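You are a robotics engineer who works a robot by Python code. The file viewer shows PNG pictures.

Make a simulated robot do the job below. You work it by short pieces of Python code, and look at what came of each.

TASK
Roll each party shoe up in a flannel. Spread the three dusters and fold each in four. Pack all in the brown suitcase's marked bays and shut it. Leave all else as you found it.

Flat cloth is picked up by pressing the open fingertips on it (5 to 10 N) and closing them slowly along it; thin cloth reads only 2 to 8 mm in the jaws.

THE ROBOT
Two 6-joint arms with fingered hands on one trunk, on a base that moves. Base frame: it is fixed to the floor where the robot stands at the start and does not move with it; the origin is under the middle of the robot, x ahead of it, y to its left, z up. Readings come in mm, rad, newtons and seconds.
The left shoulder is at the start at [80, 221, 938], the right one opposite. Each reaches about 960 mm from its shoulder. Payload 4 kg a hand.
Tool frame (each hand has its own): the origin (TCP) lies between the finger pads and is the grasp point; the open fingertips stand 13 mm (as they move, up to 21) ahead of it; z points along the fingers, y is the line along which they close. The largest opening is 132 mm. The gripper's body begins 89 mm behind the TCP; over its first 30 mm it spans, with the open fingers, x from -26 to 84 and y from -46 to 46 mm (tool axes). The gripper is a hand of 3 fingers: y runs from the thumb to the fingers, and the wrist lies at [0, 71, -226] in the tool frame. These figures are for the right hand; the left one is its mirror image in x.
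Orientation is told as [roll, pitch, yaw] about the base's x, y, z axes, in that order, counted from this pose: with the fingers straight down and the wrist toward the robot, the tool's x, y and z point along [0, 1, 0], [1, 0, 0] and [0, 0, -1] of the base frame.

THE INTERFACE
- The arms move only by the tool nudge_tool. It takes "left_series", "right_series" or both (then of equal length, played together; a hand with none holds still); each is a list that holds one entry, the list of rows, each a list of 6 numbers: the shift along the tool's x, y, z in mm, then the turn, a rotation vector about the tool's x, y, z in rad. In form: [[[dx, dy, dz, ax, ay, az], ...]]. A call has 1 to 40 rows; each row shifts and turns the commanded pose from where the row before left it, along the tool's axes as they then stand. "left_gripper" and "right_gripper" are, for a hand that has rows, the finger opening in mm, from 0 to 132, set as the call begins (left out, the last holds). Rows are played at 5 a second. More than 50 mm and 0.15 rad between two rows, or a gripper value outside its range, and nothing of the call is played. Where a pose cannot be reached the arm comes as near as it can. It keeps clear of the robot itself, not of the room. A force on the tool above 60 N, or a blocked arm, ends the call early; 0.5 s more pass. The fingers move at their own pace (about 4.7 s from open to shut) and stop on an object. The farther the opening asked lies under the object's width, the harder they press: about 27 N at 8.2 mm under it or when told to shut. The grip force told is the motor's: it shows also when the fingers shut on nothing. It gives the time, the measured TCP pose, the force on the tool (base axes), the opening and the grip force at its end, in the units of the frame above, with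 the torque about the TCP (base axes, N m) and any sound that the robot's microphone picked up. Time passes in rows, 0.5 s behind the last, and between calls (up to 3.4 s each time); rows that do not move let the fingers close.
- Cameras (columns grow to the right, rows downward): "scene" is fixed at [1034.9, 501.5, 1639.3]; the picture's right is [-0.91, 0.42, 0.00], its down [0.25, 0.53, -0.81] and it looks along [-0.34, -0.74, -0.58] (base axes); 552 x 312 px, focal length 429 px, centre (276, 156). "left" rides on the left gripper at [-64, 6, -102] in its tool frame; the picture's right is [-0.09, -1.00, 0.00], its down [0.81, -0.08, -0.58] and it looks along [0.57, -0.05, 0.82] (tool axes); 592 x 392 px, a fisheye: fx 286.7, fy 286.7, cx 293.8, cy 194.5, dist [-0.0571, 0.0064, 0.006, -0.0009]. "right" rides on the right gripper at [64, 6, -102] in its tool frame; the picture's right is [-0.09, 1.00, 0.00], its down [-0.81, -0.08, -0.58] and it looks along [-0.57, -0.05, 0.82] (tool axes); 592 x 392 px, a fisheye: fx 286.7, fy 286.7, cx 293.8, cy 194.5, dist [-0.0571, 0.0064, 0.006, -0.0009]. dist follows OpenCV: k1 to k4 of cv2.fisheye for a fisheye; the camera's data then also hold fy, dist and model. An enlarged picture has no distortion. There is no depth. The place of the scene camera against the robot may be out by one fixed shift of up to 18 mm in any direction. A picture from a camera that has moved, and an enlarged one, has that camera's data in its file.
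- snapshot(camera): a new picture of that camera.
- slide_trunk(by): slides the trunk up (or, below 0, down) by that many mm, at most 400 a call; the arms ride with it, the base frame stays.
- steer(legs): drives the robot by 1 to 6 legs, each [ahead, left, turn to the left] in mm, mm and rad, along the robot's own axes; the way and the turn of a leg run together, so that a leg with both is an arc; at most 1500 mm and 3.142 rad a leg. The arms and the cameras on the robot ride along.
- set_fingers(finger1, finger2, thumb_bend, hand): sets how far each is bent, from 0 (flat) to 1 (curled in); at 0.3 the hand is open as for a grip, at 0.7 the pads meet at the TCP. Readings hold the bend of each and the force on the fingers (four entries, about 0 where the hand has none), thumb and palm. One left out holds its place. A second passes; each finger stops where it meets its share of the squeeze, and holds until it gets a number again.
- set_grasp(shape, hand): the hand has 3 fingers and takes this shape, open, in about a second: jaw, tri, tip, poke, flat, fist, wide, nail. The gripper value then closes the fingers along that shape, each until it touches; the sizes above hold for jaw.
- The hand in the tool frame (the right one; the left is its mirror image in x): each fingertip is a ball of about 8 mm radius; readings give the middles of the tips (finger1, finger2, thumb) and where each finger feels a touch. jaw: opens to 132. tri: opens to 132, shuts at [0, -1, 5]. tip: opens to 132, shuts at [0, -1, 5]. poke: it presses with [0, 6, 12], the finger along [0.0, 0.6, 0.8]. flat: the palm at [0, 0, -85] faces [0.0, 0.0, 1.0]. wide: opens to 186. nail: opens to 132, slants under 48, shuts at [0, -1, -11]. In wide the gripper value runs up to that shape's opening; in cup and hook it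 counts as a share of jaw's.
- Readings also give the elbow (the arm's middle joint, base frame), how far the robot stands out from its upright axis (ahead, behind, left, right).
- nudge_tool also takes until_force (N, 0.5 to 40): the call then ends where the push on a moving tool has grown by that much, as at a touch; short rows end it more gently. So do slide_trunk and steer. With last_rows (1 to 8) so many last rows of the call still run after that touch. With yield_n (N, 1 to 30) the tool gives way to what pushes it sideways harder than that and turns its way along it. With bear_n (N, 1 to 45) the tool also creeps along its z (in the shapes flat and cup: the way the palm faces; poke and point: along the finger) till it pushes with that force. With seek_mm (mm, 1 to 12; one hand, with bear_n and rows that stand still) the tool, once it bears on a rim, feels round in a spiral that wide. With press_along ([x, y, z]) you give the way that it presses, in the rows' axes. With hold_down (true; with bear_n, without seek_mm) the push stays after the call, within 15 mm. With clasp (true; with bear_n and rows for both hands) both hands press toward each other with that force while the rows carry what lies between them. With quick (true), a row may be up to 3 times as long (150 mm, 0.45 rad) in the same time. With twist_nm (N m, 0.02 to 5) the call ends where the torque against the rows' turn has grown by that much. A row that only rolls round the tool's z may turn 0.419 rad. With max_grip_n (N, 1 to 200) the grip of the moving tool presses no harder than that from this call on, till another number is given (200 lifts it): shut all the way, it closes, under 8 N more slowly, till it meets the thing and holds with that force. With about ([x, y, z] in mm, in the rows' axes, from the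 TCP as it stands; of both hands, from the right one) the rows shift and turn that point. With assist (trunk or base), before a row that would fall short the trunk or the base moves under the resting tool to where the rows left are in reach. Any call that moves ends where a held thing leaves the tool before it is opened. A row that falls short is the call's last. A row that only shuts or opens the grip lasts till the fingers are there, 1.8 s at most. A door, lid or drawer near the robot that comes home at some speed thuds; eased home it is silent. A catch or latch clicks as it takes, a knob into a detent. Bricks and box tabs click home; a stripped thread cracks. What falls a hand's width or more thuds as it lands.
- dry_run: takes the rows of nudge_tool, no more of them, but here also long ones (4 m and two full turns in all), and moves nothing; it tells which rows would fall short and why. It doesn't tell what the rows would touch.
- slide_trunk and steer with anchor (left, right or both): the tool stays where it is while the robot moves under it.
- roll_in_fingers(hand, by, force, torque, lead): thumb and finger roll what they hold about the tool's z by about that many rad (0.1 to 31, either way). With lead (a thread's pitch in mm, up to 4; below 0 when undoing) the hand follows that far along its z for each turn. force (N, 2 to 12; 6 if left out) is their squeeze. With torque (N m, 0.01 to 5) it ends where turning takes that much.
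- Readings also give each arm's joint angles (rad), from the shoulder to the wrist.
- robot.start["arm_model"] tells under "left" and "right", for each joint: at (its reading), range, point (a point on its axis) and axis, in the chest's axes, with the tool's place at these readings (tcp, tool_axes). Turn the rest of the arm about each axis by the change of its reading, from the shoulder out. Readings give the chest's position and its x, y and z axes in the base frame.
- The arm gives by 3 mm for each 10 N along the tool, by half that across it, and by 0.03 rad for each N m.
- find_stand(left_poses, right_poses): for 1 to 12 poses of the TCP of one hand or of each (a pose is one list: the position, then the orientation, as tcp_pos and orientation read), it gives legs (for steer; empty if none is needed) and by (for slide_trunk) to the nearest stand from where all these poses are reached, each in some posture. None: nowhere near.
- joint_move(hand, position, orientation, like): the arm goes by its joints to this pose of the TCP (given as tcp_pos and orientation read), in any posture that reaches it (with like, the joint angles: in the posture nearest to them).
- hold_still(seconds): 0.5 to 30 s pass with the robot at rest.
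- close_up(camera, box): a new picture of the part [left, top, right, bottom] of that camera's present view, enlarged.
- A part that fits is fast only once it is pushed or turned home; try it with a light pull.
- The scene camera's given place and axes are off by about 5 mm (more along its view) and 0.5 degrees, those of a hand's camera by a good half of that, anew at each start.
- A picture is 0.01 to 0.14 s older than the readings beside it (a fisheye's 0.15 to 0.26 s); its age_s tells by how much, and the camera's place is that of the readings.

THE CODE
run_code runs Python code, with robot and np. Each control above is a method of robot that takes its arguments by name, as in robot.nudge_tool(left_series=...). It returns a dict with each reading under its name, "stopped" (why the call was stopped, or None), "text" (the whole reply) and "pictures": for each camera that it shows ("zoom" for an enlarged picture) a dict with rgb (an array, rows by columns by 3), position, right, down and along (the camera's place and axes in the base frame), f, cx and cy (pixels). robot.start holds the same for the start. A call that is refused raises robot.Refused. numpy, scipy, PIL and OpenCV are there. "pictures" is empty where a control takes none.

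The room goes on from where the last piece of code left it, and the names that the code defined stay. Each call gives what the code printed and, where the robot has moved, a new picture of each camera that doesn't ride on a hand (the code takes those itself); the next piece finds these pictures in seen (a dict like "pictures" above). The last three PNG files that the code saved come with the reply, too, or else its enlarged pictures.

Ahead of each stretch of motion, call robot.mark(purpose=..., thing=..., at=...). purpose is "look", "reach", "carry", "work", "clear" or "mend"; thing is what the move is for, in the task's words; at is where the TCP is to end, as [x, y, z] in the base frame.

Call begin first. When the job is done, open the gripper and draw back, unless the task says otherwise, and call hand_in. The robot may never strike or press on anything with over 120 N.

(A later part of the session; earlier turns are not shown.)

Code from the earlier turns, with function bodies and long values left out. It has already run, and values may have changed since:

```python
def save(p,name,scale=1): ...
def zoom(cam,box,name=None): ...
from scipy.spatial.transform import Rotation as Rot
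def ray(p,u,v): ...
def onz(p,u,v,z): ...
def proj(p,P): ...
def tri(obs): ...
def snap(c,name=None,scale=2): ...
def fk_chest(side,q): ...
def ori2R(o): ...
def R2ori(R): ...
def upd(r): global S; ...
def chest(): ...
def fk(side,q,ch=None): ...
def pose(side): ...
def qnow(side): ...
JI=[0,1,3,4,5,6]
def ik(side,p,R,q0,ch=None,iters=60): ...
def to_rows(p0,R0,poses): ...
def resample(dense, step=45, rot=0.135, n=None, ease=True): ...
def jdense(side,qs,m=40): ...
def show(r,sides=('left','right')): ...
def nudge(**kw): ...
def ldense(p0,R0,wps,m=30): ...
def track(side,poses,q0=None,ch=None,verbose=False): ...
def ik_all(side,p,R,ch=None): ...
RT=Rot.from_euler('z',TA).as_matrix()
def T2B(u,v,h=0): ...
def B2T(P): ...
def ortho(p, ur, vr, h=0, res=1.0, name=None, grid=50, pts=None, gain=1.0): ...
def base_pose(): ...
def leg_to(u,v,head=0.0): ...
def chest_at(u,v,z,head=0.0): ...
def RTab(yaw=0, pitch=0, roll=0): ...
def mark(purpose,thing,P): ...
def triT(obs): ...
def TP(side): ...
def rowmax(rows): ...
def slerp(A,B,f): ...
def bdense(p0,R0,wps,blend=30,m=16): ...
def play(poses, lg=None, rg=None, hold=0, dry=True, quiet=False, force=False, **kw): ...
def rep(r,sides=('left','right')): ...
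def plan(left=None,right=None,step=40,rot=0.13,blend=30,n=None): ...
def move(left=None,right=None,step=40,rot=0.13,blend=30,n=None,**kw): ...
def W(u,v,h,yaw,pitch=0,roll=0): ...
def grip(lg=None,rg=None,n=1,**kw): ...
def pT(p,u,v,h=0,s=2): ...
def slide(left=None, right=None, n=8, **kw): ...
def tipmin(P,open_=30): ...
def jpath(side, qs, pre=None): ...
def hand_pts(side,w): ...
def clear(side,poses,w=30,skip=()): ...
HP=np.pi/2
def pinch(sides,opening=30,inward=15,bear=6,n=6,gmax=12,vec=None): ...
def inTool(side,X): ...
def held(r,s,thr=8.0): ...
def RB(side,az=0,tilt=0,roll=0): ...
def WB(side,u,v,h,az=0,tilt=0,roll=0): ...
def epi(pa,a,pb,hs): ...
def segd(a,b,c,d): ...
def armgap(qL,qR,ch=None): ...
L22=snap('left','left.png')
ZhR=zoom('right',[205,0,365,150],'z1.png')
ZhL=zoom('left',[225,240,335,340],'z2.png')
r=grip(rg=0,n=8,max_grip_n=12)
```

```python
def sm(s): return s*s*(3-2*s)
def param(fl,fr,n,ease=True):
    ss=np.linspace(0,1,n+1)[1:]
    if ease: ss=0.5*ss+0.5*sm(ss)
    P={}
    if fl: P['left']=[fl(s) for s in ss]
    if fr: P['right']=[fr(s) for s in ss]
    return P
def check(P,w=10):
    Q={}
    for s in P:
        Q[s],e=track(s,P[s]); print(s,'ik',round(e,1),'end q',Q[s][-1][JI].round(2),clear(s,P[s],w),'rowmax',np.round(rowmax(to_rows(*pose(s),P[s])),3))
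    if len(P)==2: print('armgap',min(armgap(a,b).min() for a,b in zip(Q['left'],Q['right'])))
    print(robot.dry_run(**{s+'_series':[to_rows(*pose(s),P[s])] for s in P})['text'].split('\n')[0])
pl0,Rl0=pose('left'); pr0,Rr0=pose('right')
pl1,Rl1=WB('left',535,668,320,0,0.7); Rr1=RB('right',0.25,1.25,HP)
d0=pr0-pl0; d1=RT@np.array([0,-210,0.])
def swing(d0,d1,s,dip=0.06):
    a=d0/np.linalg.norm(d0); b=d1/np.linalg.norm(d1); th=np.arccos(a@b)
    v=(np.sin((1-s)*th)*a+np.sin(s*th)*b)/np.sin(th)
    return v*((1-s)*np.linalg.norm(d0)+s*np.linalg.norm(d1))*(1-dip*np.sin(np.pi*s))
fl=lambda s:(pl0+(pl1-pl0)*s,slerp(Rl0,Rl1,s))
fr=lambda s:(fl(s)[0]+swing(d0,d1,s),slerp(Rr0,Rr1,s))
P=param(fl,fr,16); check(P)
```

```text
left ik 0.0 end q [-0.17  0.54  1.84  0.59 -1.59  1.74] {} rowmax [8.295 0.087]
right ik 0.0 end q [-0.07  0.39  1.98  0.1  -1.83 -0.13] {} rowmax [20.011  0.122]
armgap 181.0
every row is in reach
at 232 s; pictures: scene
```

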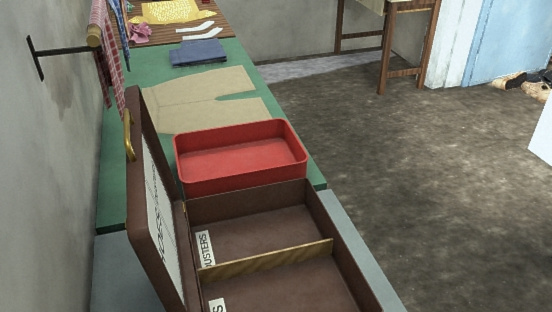

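```python
mark('work','teal duster, spread',T2B(535,458,320))
r=play(P)
L24=snap('left','left.png');R24=snap('right','right.png')
```

```text
t 236.3 stopped: None
  left T [535.  668.9 319.5] yaw,pitch,roll [ 1.57 -0.7   0.  ] F_T [ 0.9 -0.5 -1.3] w 5.3 gf 12.1 ff [0.0, 0.0, 0.1, 0.1, 0.0] q [-0.17  0.54  1.85  0.58 -1.6   1.74]
  right T [534.6 459.  319.8] yaw,pitch,roll [ 0.68 -1.17  0.63] F_T [ 0.1 -0.3 -0.8] w 0.0 gf 12.4 ff [0.1, 0.0, 0.0, 0.1, 0.0] q [-0.08  0.39  1.99  0.09 -1.84 -0.12]
at 237 s; pictures: scene, left.png, right.png
```

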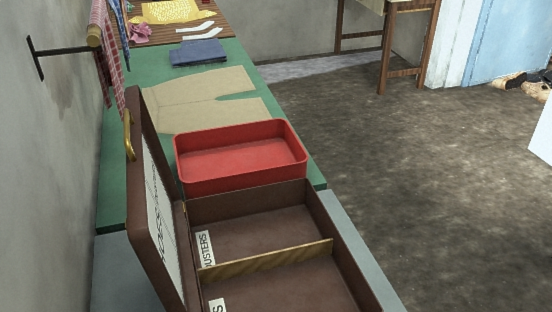

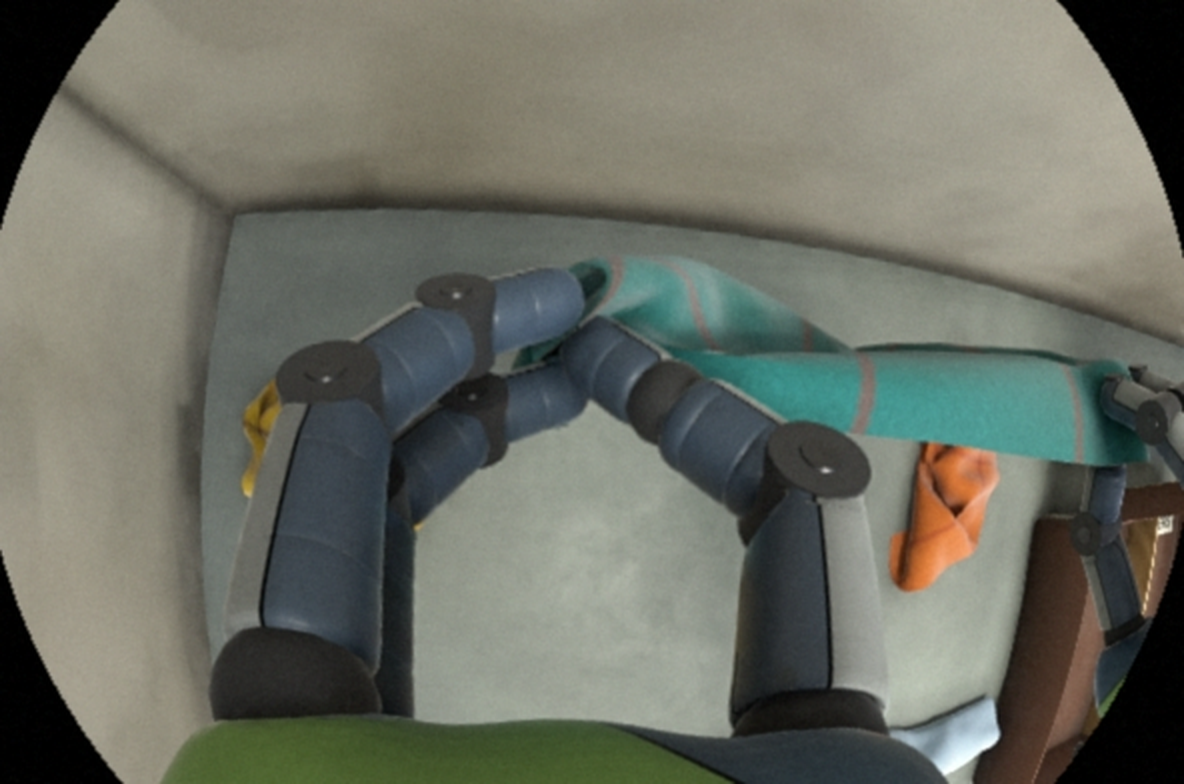

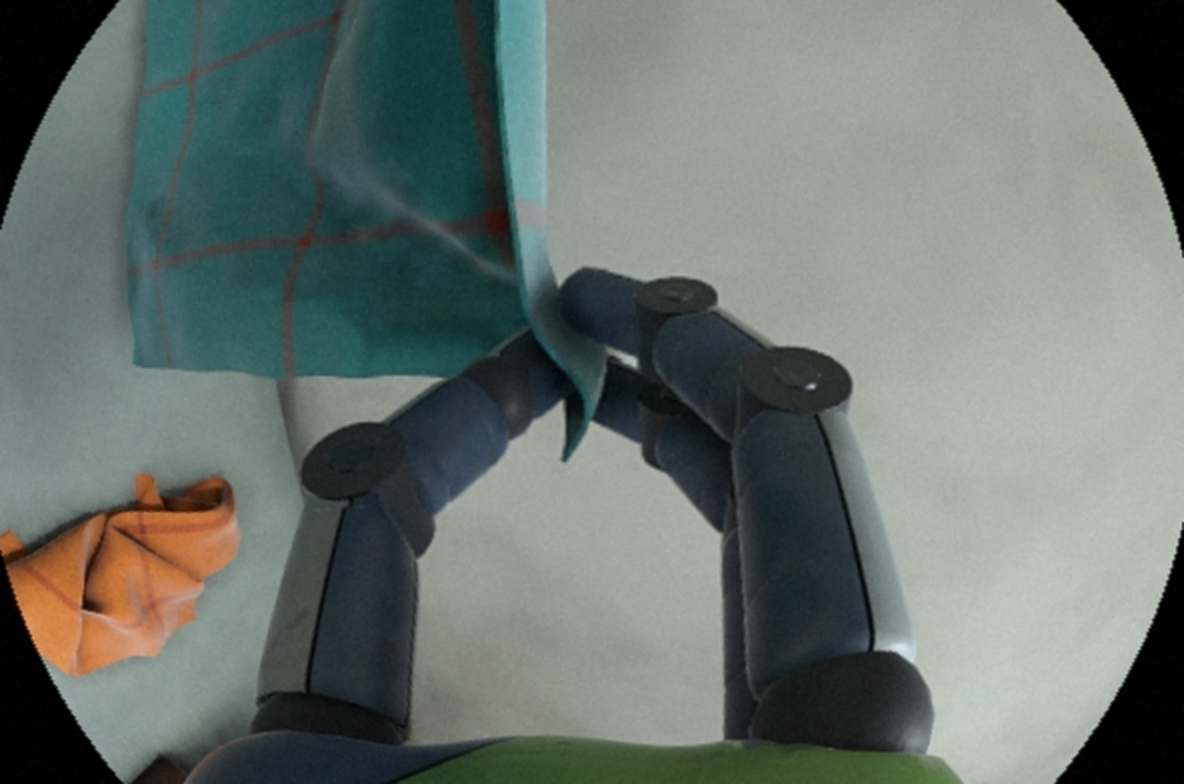

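```python
from scipy.interpolate import PchipInterpolator as PC
def curve(keys):
    K=np.array(keys,float); d=np.r_[0,np.cumsum(np.linalg.norm(np.diff(K[:,:3],axis=0),axis=1)+1e-6)]; d/=d[-1]
    return PC(d,K,axis=0)
c=curve([(535,0,320,0),(598,0,312,0.05),(585,0,268,0.15),(455,0,145,0.55),(325,0,48,0.9),(285,0,20,1)])
def fl(s):
    u,_,h,k=c(s); return WB('left',u,668,h-3*k,0,0.7*(1-k))
def fr(s):
    u,_,h,k=c(s); return WB('right',u+2*k,457,h+5*k,0.25,1.25-0.55*k,HP)
P=param(fl,fr,26); check(P)
```

```text
left ik 0.1 end q [-0.21  0.02  1.8   0.68 -1.62  1.89] {} rowmax [25.437  0.038]
right ik 0.1 end q [-0.19 -0.22  2.04  0.   -1.82 -0.06] {} rowmax [25.092  0.03 ]
armgap 211.0
every row is in reach
at 239 s; pictures: scene
```

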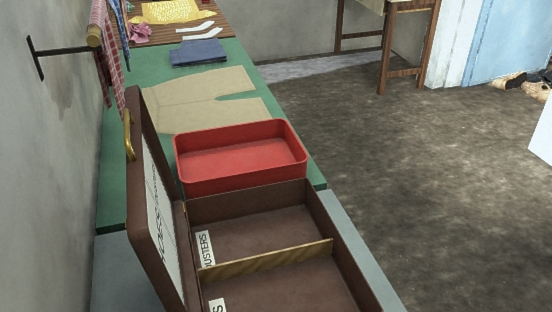

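```python
mark('work','teal duster, lay flat',T2B(285,668,17))
r=play(P)
L25=snap('left','left.png');R25=snap('right','right.png')
```

```text
t 244.9 stopped: None
  left T [284.5 667.5  17.6] yaw,pitch,roll [1.58 0.   0.  ] F_T [ 1.6  0.5 -0.9] w 2.7 gf 12.2 ff [0.0, 0.0, 0.1, 0.1, 0.0] q [-0.22  0.02  1.8   0.68 -1.63  1.9 ]
  right T [287.4 456.2  25.5] yaw,pitch,roll [ 0.32 -0.68  0.21] F_T [ 0.4  0.4 -0.1] w 0.0 gf 11.6 ff [0.1, 0.1, 0.1, 0.1, 0.1] q [-0.19 -0.22  2.04  0.   -1.82 -0.06]
at 245 s; pictures: scene, left.png, right.png
```

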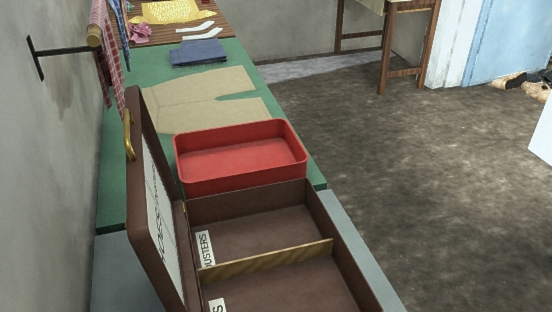

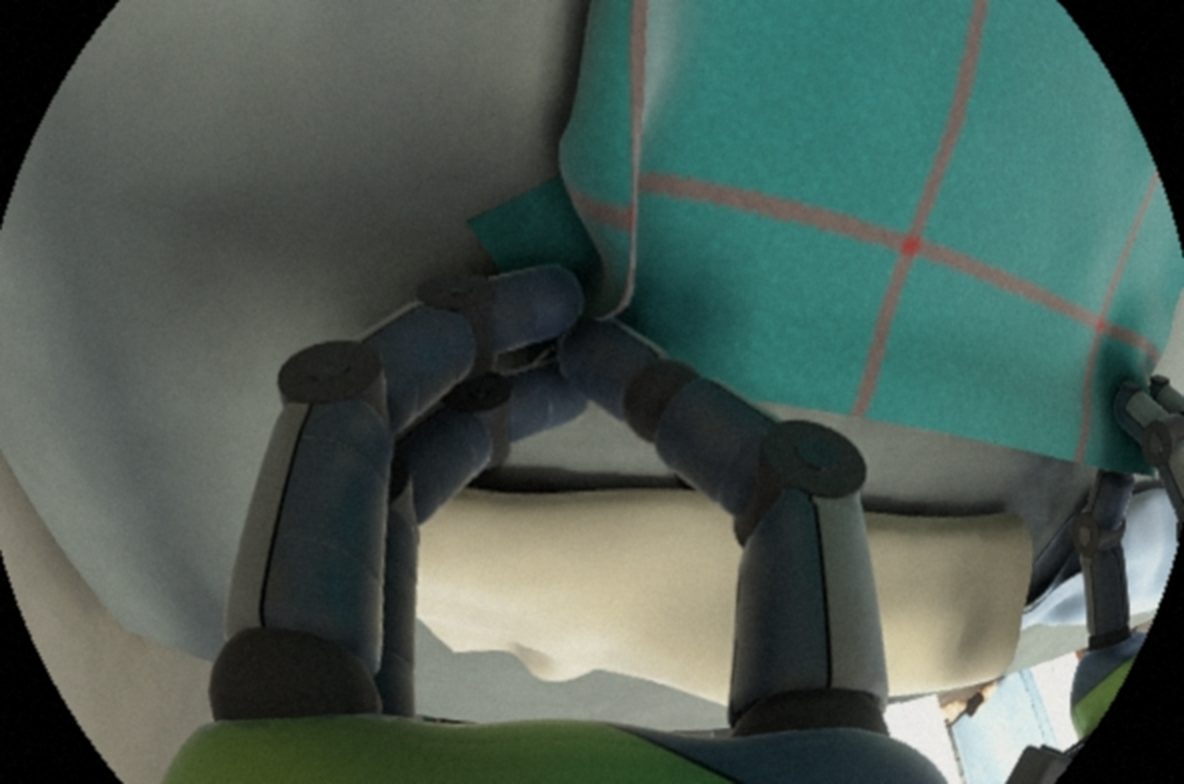

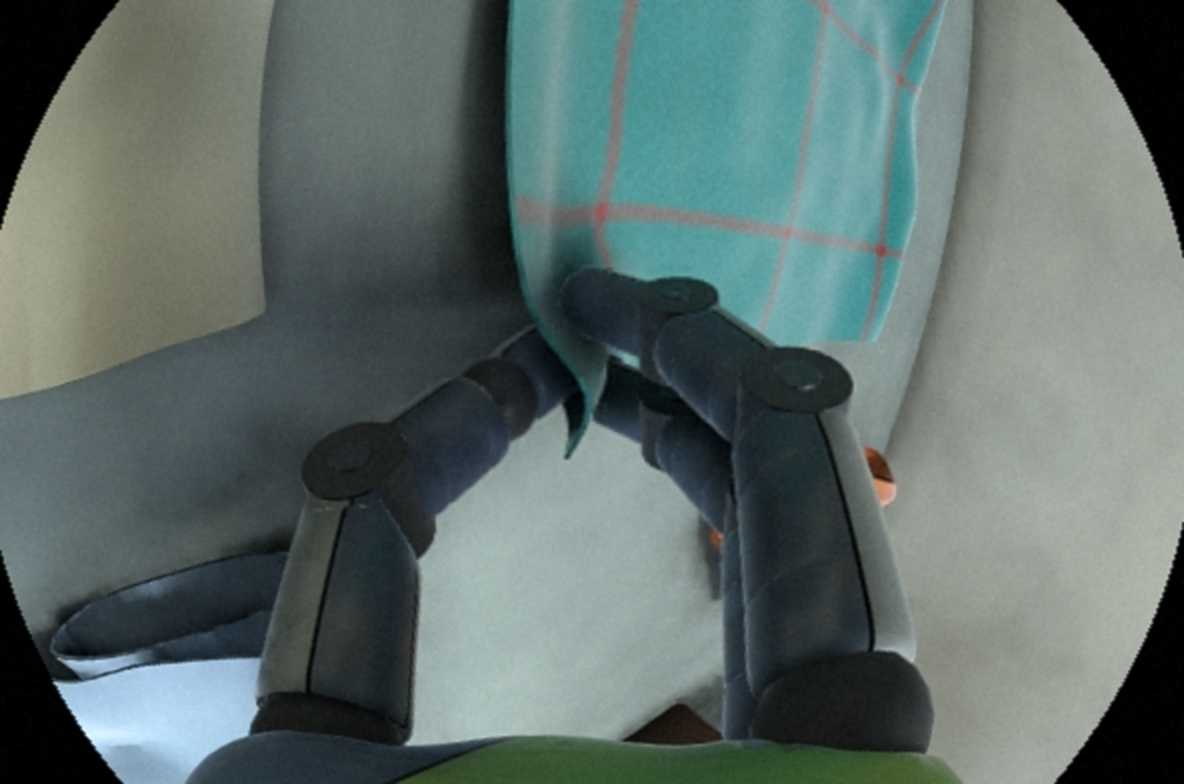

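```python
r=move(left=[W(284,667,15.5,HP)],step=3,quiet=True)
rows=[[0,0,0,0,0,0]]+[[0,3.0,0,0,0,0]]*7+[[0]*6]
r=nudge(left_series=[rows],left_gripper=42,bear_n=4); rep(r)
mark('clear','teal duster',T2B(250,445,90))
r=grip(rg=16,n=2)
wl=[W(284,688,50,HP),WB('left',330,700,200,0,0.5)]
wr=[WB('right',262,449,34,0.25,0.7,HP),WB('right',255,445,90,0.25,0.7,HP),WB('right',330,460,200,0.1,0.55,0.2)]
P=plan(wl,wr,step=30); check(P)
r=play(P,lg=34,rg=34)
L26=snap('left','left.png');R26=snap('right','right.png')
```

```text
t 248.4 stopped: None
  left T [284.6 687.2  14.2] yaw,pitch,roll [ 1.57 -0.   -0.  ] F_T [ 1.3 -1.   1.1] w 42.3 gf 0.0 ff [0.6, 1.4, 0.0, 0.1, 0.3] q [-0.16  0.    1.81  0.69 -1.65  1.84]
  right T [287.5 456.1  25.6] yaw,pitch,roll [ 0.32 -0.68  0.21] F_T [ 0.3  0.6 -0.3] w 0.0 gf 11.3 ff [0.0, 0.0, 0.0, 0.1, 0.0] q [-0.19 -0.22  2.04  0.   -1.82 -0.06]
  > left_touch: [[-9.4, 29.5, 14.3], [13.5, 30.4, 13.5], [4.2, -30.6, 14.5]]
t 249.9 stopped: None
  right T [287.4 456.1  25.6] yaw,pitch,roll [ 0.32 -0.68  0.21] F_T [ 0.3  0.3 -0.2] w 17.2 gf 0.0 ff [0.0, 0.1, 0.0, 0.0, 0.0] q [-0.19 -0.22  2.04  0.   -1.82 -0.07]
  > left_mean force: [1.21, -0.41, 2.34]
  > left_touch: [-, [12.8, 30.1, 15.3], -]
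  > right_mean force: [0.36, 0.29, -0.14]
left ik 0.1 end q [-0.15  0.01  2.3   0.62 -1.68  1.82] {} rowmax [13.734  0.044]
right ik 42.0 end q [-0.01  0.03  2.28  0.76 -1.89  1.49] {} rowmax [28.947  0.126]
armgap 236.0
right hand would fall short: row 4, 5, 6, 8 (row 4: joint 5 at its end (1 is at the shoulder); short by 10.0 mm and 0.07 rad; another posture of the arm reaches the last pose; with assist the robot looks for a place from which the rows are in reach)
own IK: right short by 42
right hand would fall short: row 4, 5, 6, 8 (row 4: joint 5 at its end (1 is at the shoulder); short by 10.0 mm and 0.07 rad; another posture of the arm reaches the last pose; with assist the robot looks for a place from which the rows are in reach)
left fingertips at the last pose, as now bent (base frame): [[956.0, 670.0, 979.0], [936.0, 673.0, 967.0], [936.0, 614.0, 975.0]]
right fingertips at the last pose, as now bent (base frame): [[919.0, 392.0, 983.0], [898.0, 388.0, 971.0], [904.0, 423.0, 975.0]]
Traceback (most recent call last):
  File "code93", line 10, in <module>
    r=play(P,lg=34,rg=34)
  File "code23", line 31, in play
    if not force: raise RuntimeError('not in reach')
                  ^^^^^^^^^^^^^^^^^^^^^^^^^^^^^^^^^^
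RuntimeError: not in reach
at 250 s; pictures: scene
```

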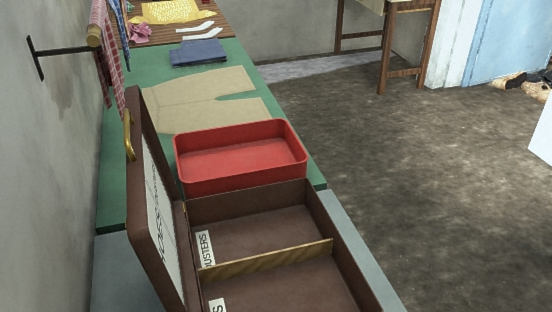

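```python
wl=[W(284,688,50,HP),WB('left',370,680,190,0,0.45)]
wr=[WB('right',262,449,36,0.25,0.75,HP),WB('right',258,447,95,0.2,0.95,1.3),WB('right',330,480,190,0.0,0.6,0.0)]
P=plan(wl,wr,step=30); check(P)
r=play(P,lg=34,rg=34)
L26=snap('left','left.png');R26=snap('right','right.png')
ortho(L26,(240,620),(400,780),res=0.5,name='o1.png',h=1,grid=20,gain=1.2)
```

```text
left ik 0.0 end q [-0.19  0.13  2.13  0.61 -1.67  1.84] {} rowmax [13.239  0.036]
right ik 0.0 end q [-0.1  -0.08  2.32  0.64 -1.57  1.68] {} rowmax [24.883  0.128]
armgap 204.0
every row is in reach
t 253.8 stopped: None
  left T [369.  681.9 188.3] yaw,pitch,roll [ 1.57 -0.45 -0.  ] F_T [ 0.5 -0.5 -1.9] w 35.2 gf 0.0 ff [0.0, 0.0, 0.0, 0.1, 0.0] q [-0.18  0.12  2.15  0.61 -1.67  1.84]
  right T [329.9 481.4 189.3] yaw,pitch,roll [-1.57 -0.6  -0.01] F_T [-0.4  0.1 -0.3] w 34.9 gf 0.1 ff [0.0, 0.0, 0.1, 0.0, 0.1] q [-0.11 -0.09  2.33  0.63 -1.57  1.68]
at 254 s; pictures: scene, left.png, right.png, o1.png
```

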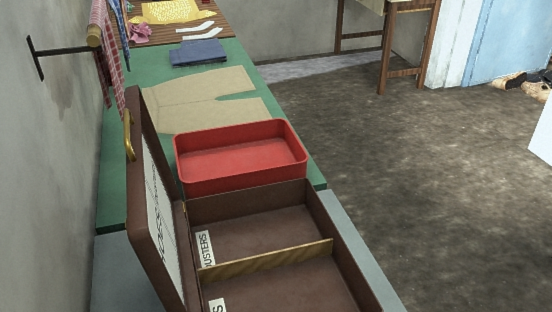

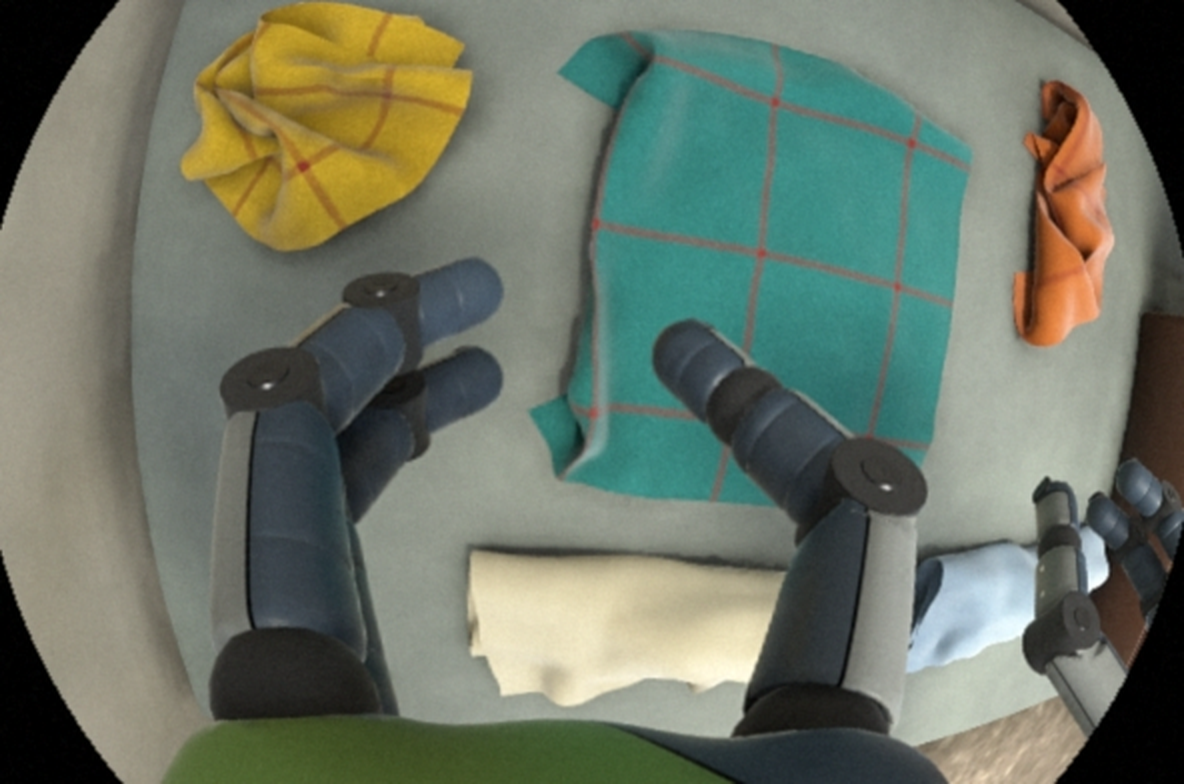

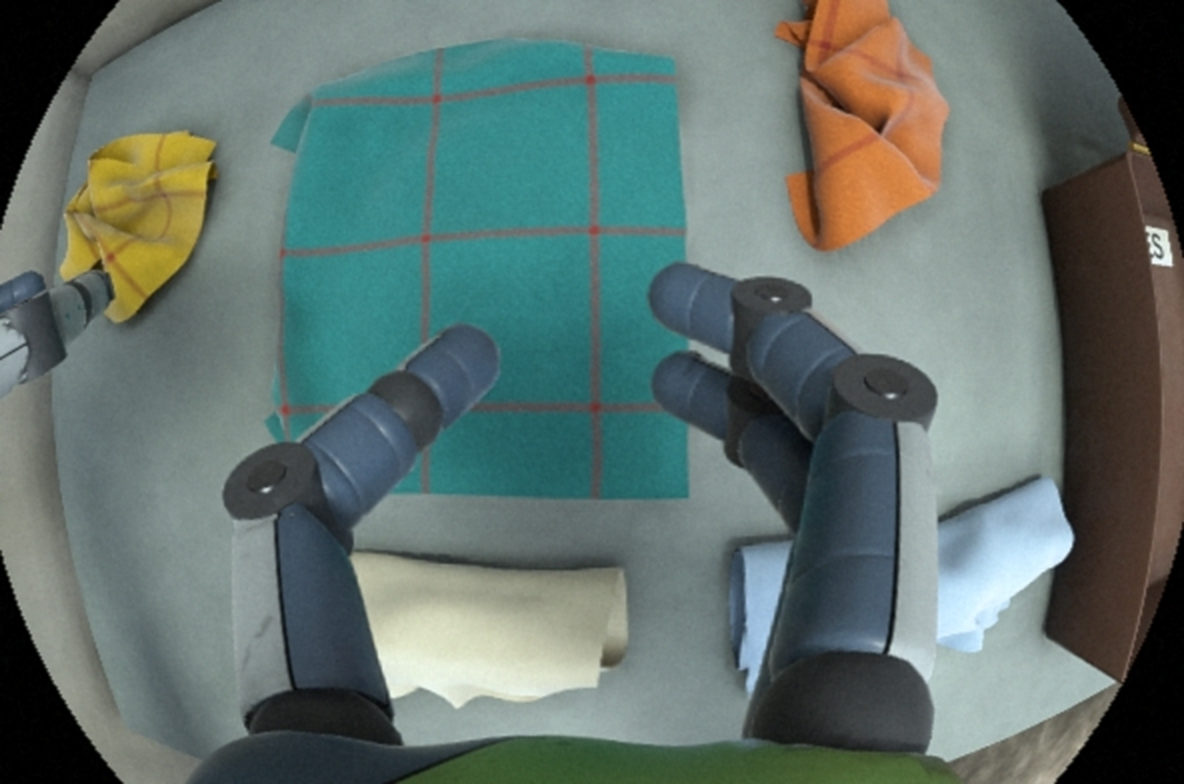

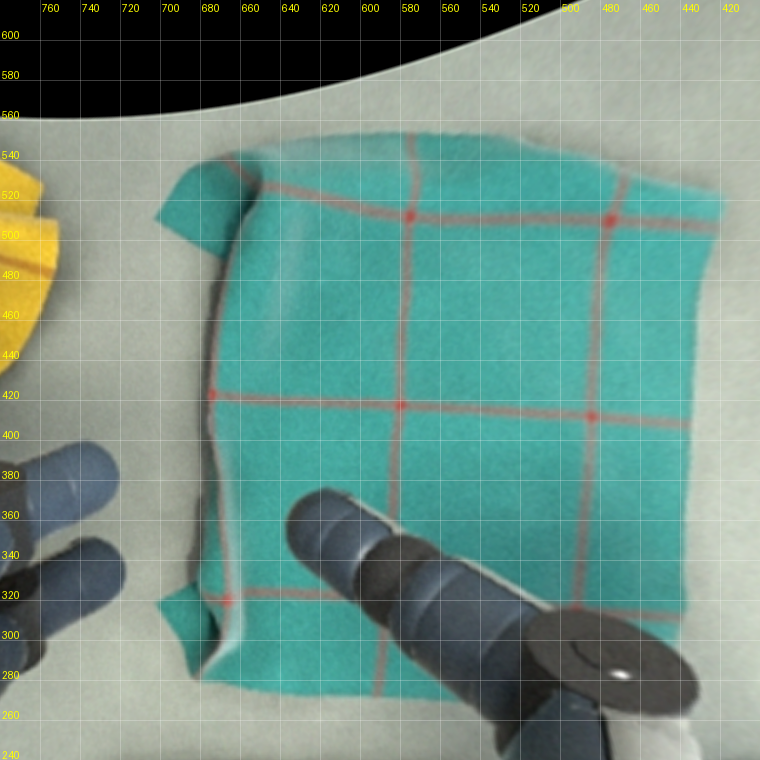

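```python
def WT(side,u,v,h,az=0,lean=0.0,tip='thumb',w=50,tilt=0):
    # pose that puts the named tip's ball centre at (u,v,h+8); lean>0 lifts the fingers, <0 the thumb
    R=RB(side,az,tilt); sg=1
    R=R@Rot.from_euler('x',-lean).as_matrix()
    t=np.array([0,-(w/2+8.5),4.]) if tip=='thumb' else np.array([0,w/2+8,5.])
    return (T2B(u,v,h+8)-R@t,R)
p,R=WT('left',515,688,2,0,0.22); print(B2T(p),B2T(p+R@[0,33,5]),B2T(p+R@[0,-33.5,4]))
mark('mend','teal duster, tucked corners',p)
r=upd(robot.steer(legs=[leg_to(-120,600)])); print(B2T(r['chest position']))
r=move([WT('left',515,688,45,0,0.22)],[W(410,462,60,-HP)],step=28,lg=50,rg=10)
L27=snap('left','left.png');R27=snap('right','right.png')
ortho(L27,(440,620),(600,780),res=0.3,name='o1.png',h=2,grid=20,gain=1.3)
```

```text
[515.    719.82   21.214] [515.    753.115  23.536] [515. 688.  10.]
[-122.042  600.219  570.7  ]
t 257.7 stopped: None
  left T [515.4 719.7  63.4] yaw,pitch,roll [ 1.57 -0.    0.22] F_T [ 0.8  0.1 -1.1] w 49.6 gf 0.0 ff [0.0, 0.1, 0.0, 0.1, 0.0] q [-0.15  0.52  1.27  0.48 -1.69  1.8 ]
  right T [411.2 461.9  59.4] yaw,pitch,roll [-1.57 -0.    0.  ] F_T [0.2 0.2 0.5] w 9.5 gf 0.1 ff [0.0, 0.0, 0.1, 0.1, 0.1] q [-0.02  0.21  1.69  0.72 -1.8   1.8 ]
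at 258 s; pictures: scene, left.png, right.png, o1.png
```

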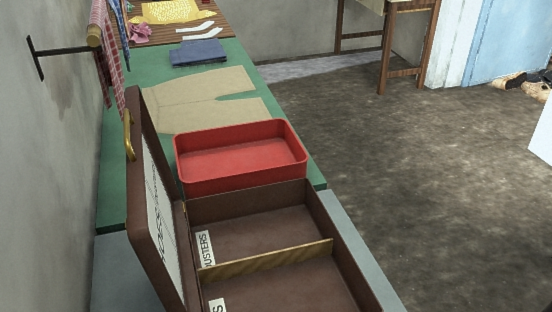

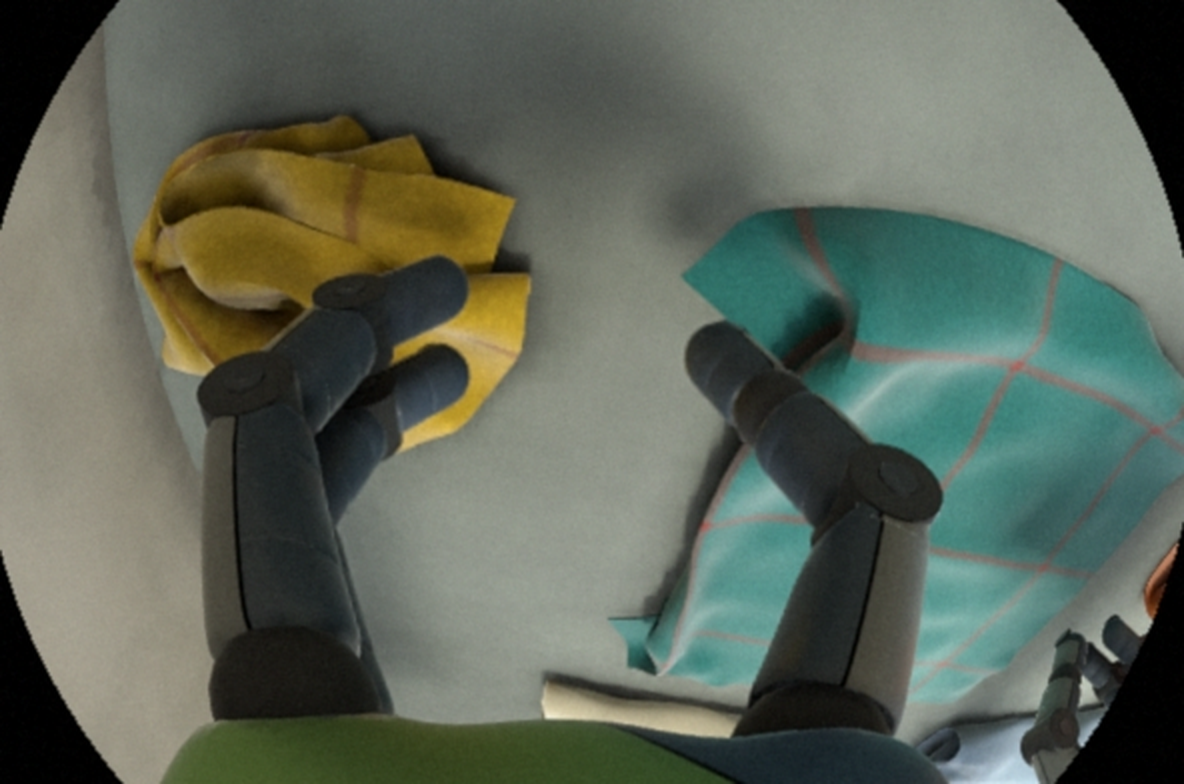

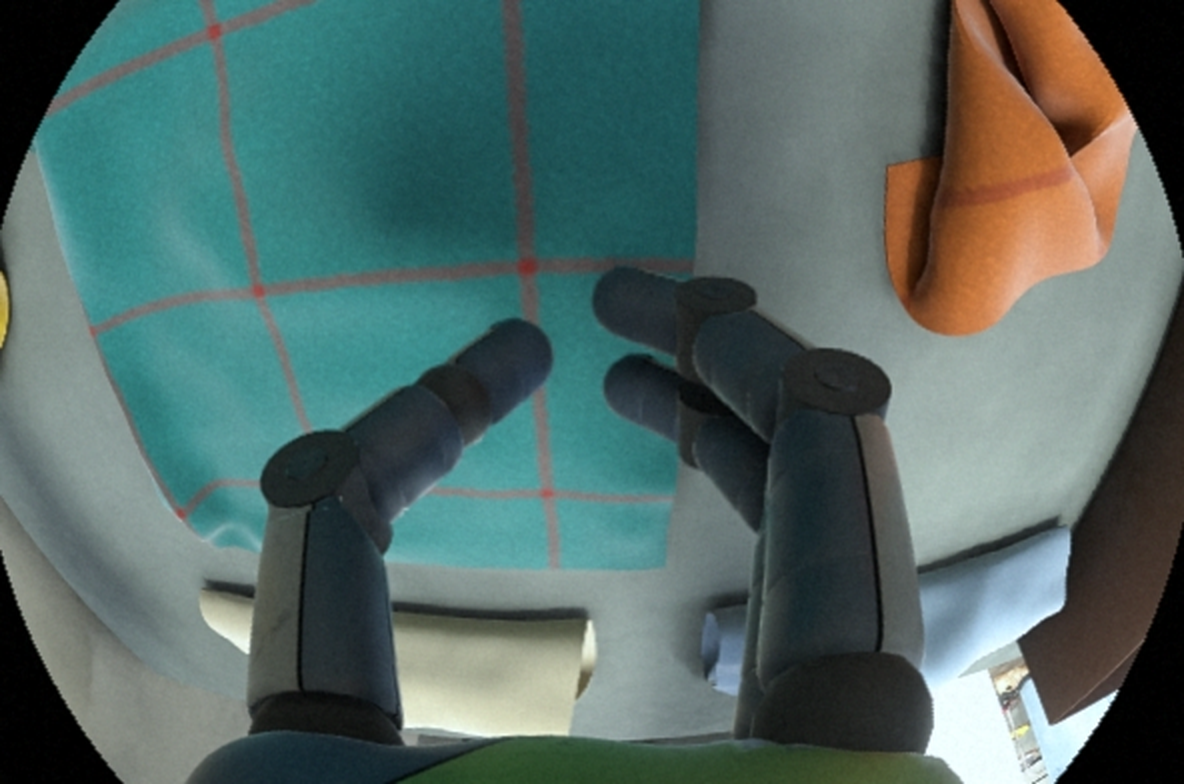

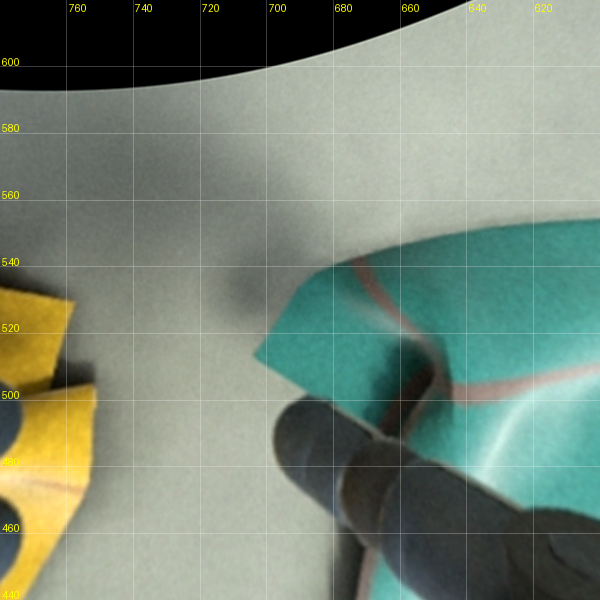

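```python
r=move([WT('left',516,690,3,0,0.35,w=20)],[W(410,462,16,-HP)],step=12,lg=20,n=6)
r=grip(lg=20,rg=10,n=4,bear_n=4)
r=slide(left=(31,24,0),right=(0,0,0),n=6,bear_n=4)
L27=snap('left','left.png')
```

```text
t 259.4 stopped: None
  left T [516.7 705.6  21.1] yaw,pitch,roll [1.57 0.   0.35] F_T [ 0.2  0.4 -0.3] w 19.0 gf 0.1 ff [0.1, 0.1, 0.0, 0.0, 0.1] q [-0.22  0.55  1.1   0.34 -1.57  1.81]
  right T [410.1 461.7  16.3] yaw,pitch,roll [-1.57 -0.    0.  ] F_T [0.7 0.1 0.2] w 9.5 gf 0.1 ff [0.0, 0.1, 0.0, 0.1, 0.0] q [-0.02  0.19  1.59  0.71 -1.71  1.72]
t 260.8 stopped: None
  left T [516.9 706.7  20.5] yaw,pitch,roll [1.57 0.   0.35] F_T [-0.3 -0.8  6.3] w 18.2 gf 0.2 ff [0.0, 0.1, 0.1, 0.0, 0.0] q [-0.22  0.55  1.09  0.34 -1.56  1.8 ]
  right T [409.7 461.5  14.8] yaw,pitch,roll [-1.57 -0.    0.  ] F_T [1.2 0.1 4.5] w 10.2 gf 0.1 ff [0.0, 0.1, 0.0, 0.1, 0.0] q [-0.02  0.19  1.58  0.7  -1.71  1.72]
  > left_mean force: [-0.14, -0.66, 3.54]
  > right_mean force: [0.94, 0.05, 3.38]
t 262.6 stopped: None
  left T [547.4 729.5  22.3] yaw,pitch,roll [1.57 0.   0.35] F_T [-0.  -0.4  0.4] w 18.9 gf 0.0 ff [0.0, 0.0, 0.0, 0.0, 0.0] q [-0.17  0.64  0.94  0.34 -1.52  1.74]
  right T [409.8 461.7  14.9] yaw,pitch,roll [-1.57 -0.    0.  ] F_T [ 0.5 -0.5  4.5] w 10.9 gf 0.1 ff [0.0, 0.0, 0.0, 0.0, 0.0] q [-0.02  0.19  1.59  0.71 -1.71  1.72]
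at 263 s; pictures: scene, left.png
```

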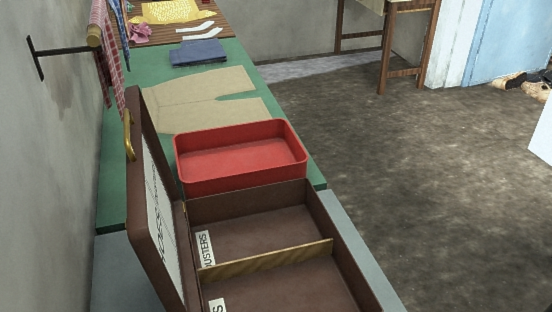

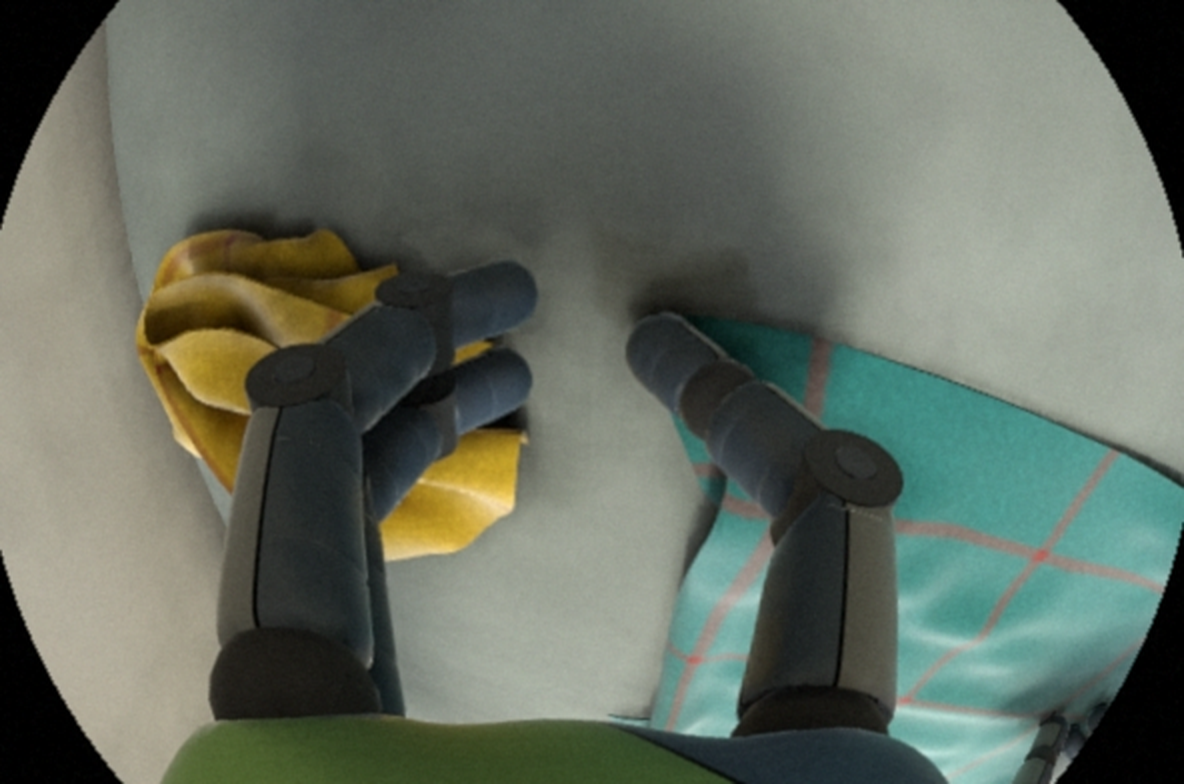

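```python
r=move([WT('left',545,712,40,0,0.35,w=20),WT('left',335,695,62,0,0.35,w=20),WT('left',318,692,48,0,0.35,w=20)],step=35)
L27=snap('left','left.png')
ortho(L27,(240,420),(600,780),res=0.3,name='o1.png',h=2,grid=20,gain=1.3)
```

```text
t 265.0 stopped: None
  left T [317.9 708.6  66.4] yaw,pitch,roll [ 1.57 -0.    0.35] F_T [ 0.4 -0.1 -0.8] w 19.4 gf 0.1 ff [0.1, 0.1, 0.0, 0.1, 0.0] q [-0.33  0.04  1.96  0.34 -1.86  2.02]
at 265 s; pictures: scene, left.png, o1.png
```

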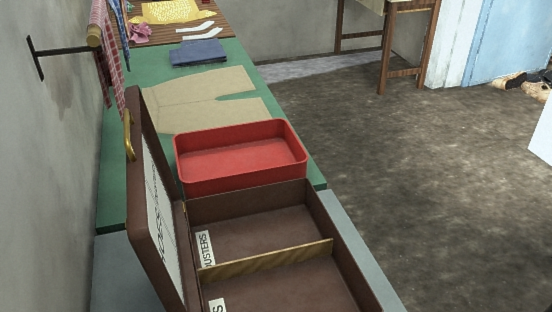

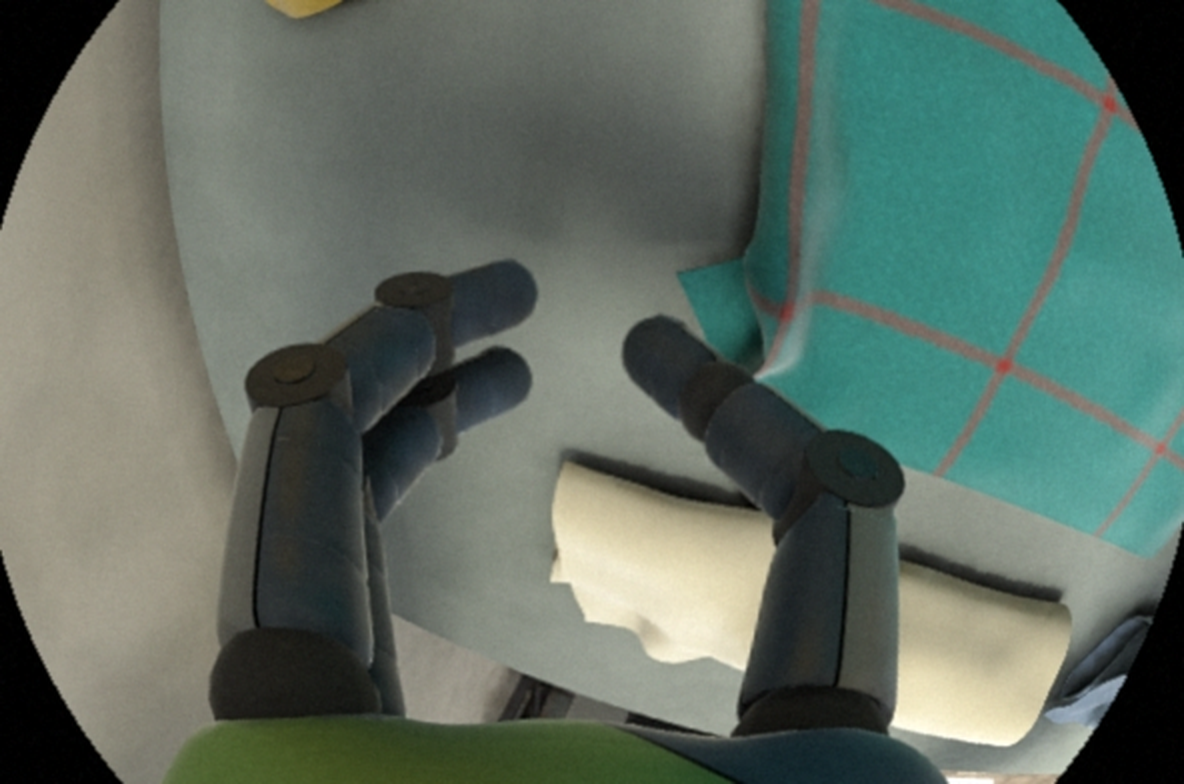

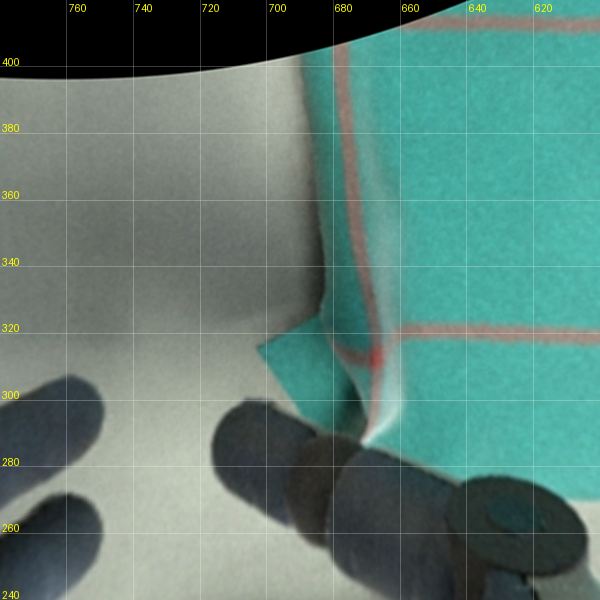

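```python
r=move([WT('left',311,693,3,0,0.35,w=20)],step=14)
r=grip(lg=20,rg=10,n=4,bear_n=4)
r=slide(left=(-10,22,0),right=(0,0,0),n=4,bear_n=4)
r=slide(left=(-22,6,0),right=(0,0,0),n=4,bear_n=4)
r=slide(left=(-26,0,0),right=(-28,0,0),n=5,bear_n=4)
mark('clear','teal duster',T2B(360,690,190))
r=move([WT('left',253,721,40,0,0.35,w=20),WB('left',380,670,180,0,0.45)],[W(382,462,55,-HP),WB('right',380,480,180,0,0.55)],step=32,lg=34,rg=34)
L28=snap('left','left.png');R28=snap('right','right.png')
ortho(L28,(220,600),(400,780),res=0.5,name='o1.png',h=1,grid=20,gain=1.2)
```

```text
t 266.6 stopped: None
  left T [310.6 709.5  21.1] yaw,pitch,roll [ 1.57 -0.    0.34] F_T [0.3 0.  1. ] w 19.2 gf 0.1 ff [0.0, 0.0, 0.0, 0.1, 0.0] q [-0.33 -0.01  1.88  0.34 -1.73  1.98]
t 267.7 stopped: None
  left T [311.5 709.7  19.7] yaw,pitch,roll [ 1.57 -0.    0.34] F_T [ 0.4 -1.1  3.8] w 20.1 gf 0.0 ff [0.0, 0.0, 0.0, 0.0, 1.8] q [-0.33 -0.01  1.87  0.34 -1.73  1.97]
  right T [409.5 462.1  14.9] yaw,pitch,roll [-1.57 -0.    0.  ] F_T [0.9 0.  4.3] w 10.0 gf 0.0 ff [0.0, 0.1, 0.0, 0.0, 0.0] q [-0.03  0.19  1.58  0.71 -1.71  1.72]
  > left_mean force: [0.06, -0.42, 2.13]
  > left_touch: [-, -, [1.8, -19.9, 13.8]]
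  > right_mean force: [0.64, 0.37, 3.92]
t 269.1 stopped: None
  left T [301.1 731.2  21.5] yaw,pitch,roll [ 1.57 -0.    0.34] F_T [0.5 0.2 0.1] w 18.9 gf 0.2 ff [0.0, 0.0, 0.1, 0.0, 0.1] q [-0.28 -0.05  1.92  0.35 -1.75  1.93]
  right T [409.6 462.   14.8] yaw,pitch,roll [-1.57 -0.    0.  ] F_T [ 0.7 -1.   5.1] w 10.4 gf 0.1 ff [0.1, 0.1, 0.0, 0.0, 0.0] q [-0.03  0.19  1.58  0.7  -1.71  1.72]
t 270.5 stopped: None
  left T [279.4 737.8  19.7] yaw,pitch,roll [ 1.57 -0.    0.34] F_T [ 1.9 -0.3  2.5] w 19.6 gf 0.0 ff [0.0, 0.0, 0.0, 0.0, 1.4] q [-0.28 -0.12  1.98  0.35 -1.74  1.93]
  right T [409.5 462.3  14.9] yaw,pitch,roll [-1.57 -0.    0.  ] F_T [-0.2  0.6  4.4] w 10.0 gf 0.0 ff [0.0, 0.0, 0.1, 0.0, 0.0] q [-0.02  0.19  1.58  0.71 -1.71  1.72]
  > left_touch: [-, -, [2.7, -18.9, 14.1]]
t 272.2 stopped: None
  left T [253.7 738.   20.8] yaw,pitch,roll [ 1.57 -0.01  0.34] F_T [ 2.4 -0.1  4.2] w 19.0 gf 0.1 ff [0.0, 0.0, 0.0, 0.0, 2.9] q [-0.3  -0.18  2.05  0.34 -1.74  1.95]
  right T [382.1 462.   14.9] yaw,pitch,roll [-1.57 -0.    0.  ] F_T [1.6 0.3 4.8] w 9.5 gf 0.1 ff [0.1, 0.0, 0.0, 0.0, 0.0] q [-0.03  0.12  1.68  0.71 -1.72  1.73]
  > left_touch: [-, -, [2.8, -20.5, 15.4]]
t 274.4 stopped: None
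  left T [380.2 669.9 176.5] yaw,pitch,roll [ 1.57 -0.44  0.01] F_T [ 0.4  0.2 -1.2] w 32.6 gf 0.0 ff [0.0, 0.0, 0.0, 0.0, 0.0] q [-0.25  0.02  2.23  0.57 -1.64  1.87]
  right T [380.5 480.2 178.6] yaw,pitch,roll [-1.58 -0.54 -0.01] F_T [-0.5 -0.1 -0.7] w 34.7 gf 0.1 ff [0.0, 0.0, 0.0, 0.0, 0.0] q [-0.1  -0.07  2.3   0.64 -1.6   1.71]
at 274 s; pictures: scene, left.png, right.png, o1.png
```

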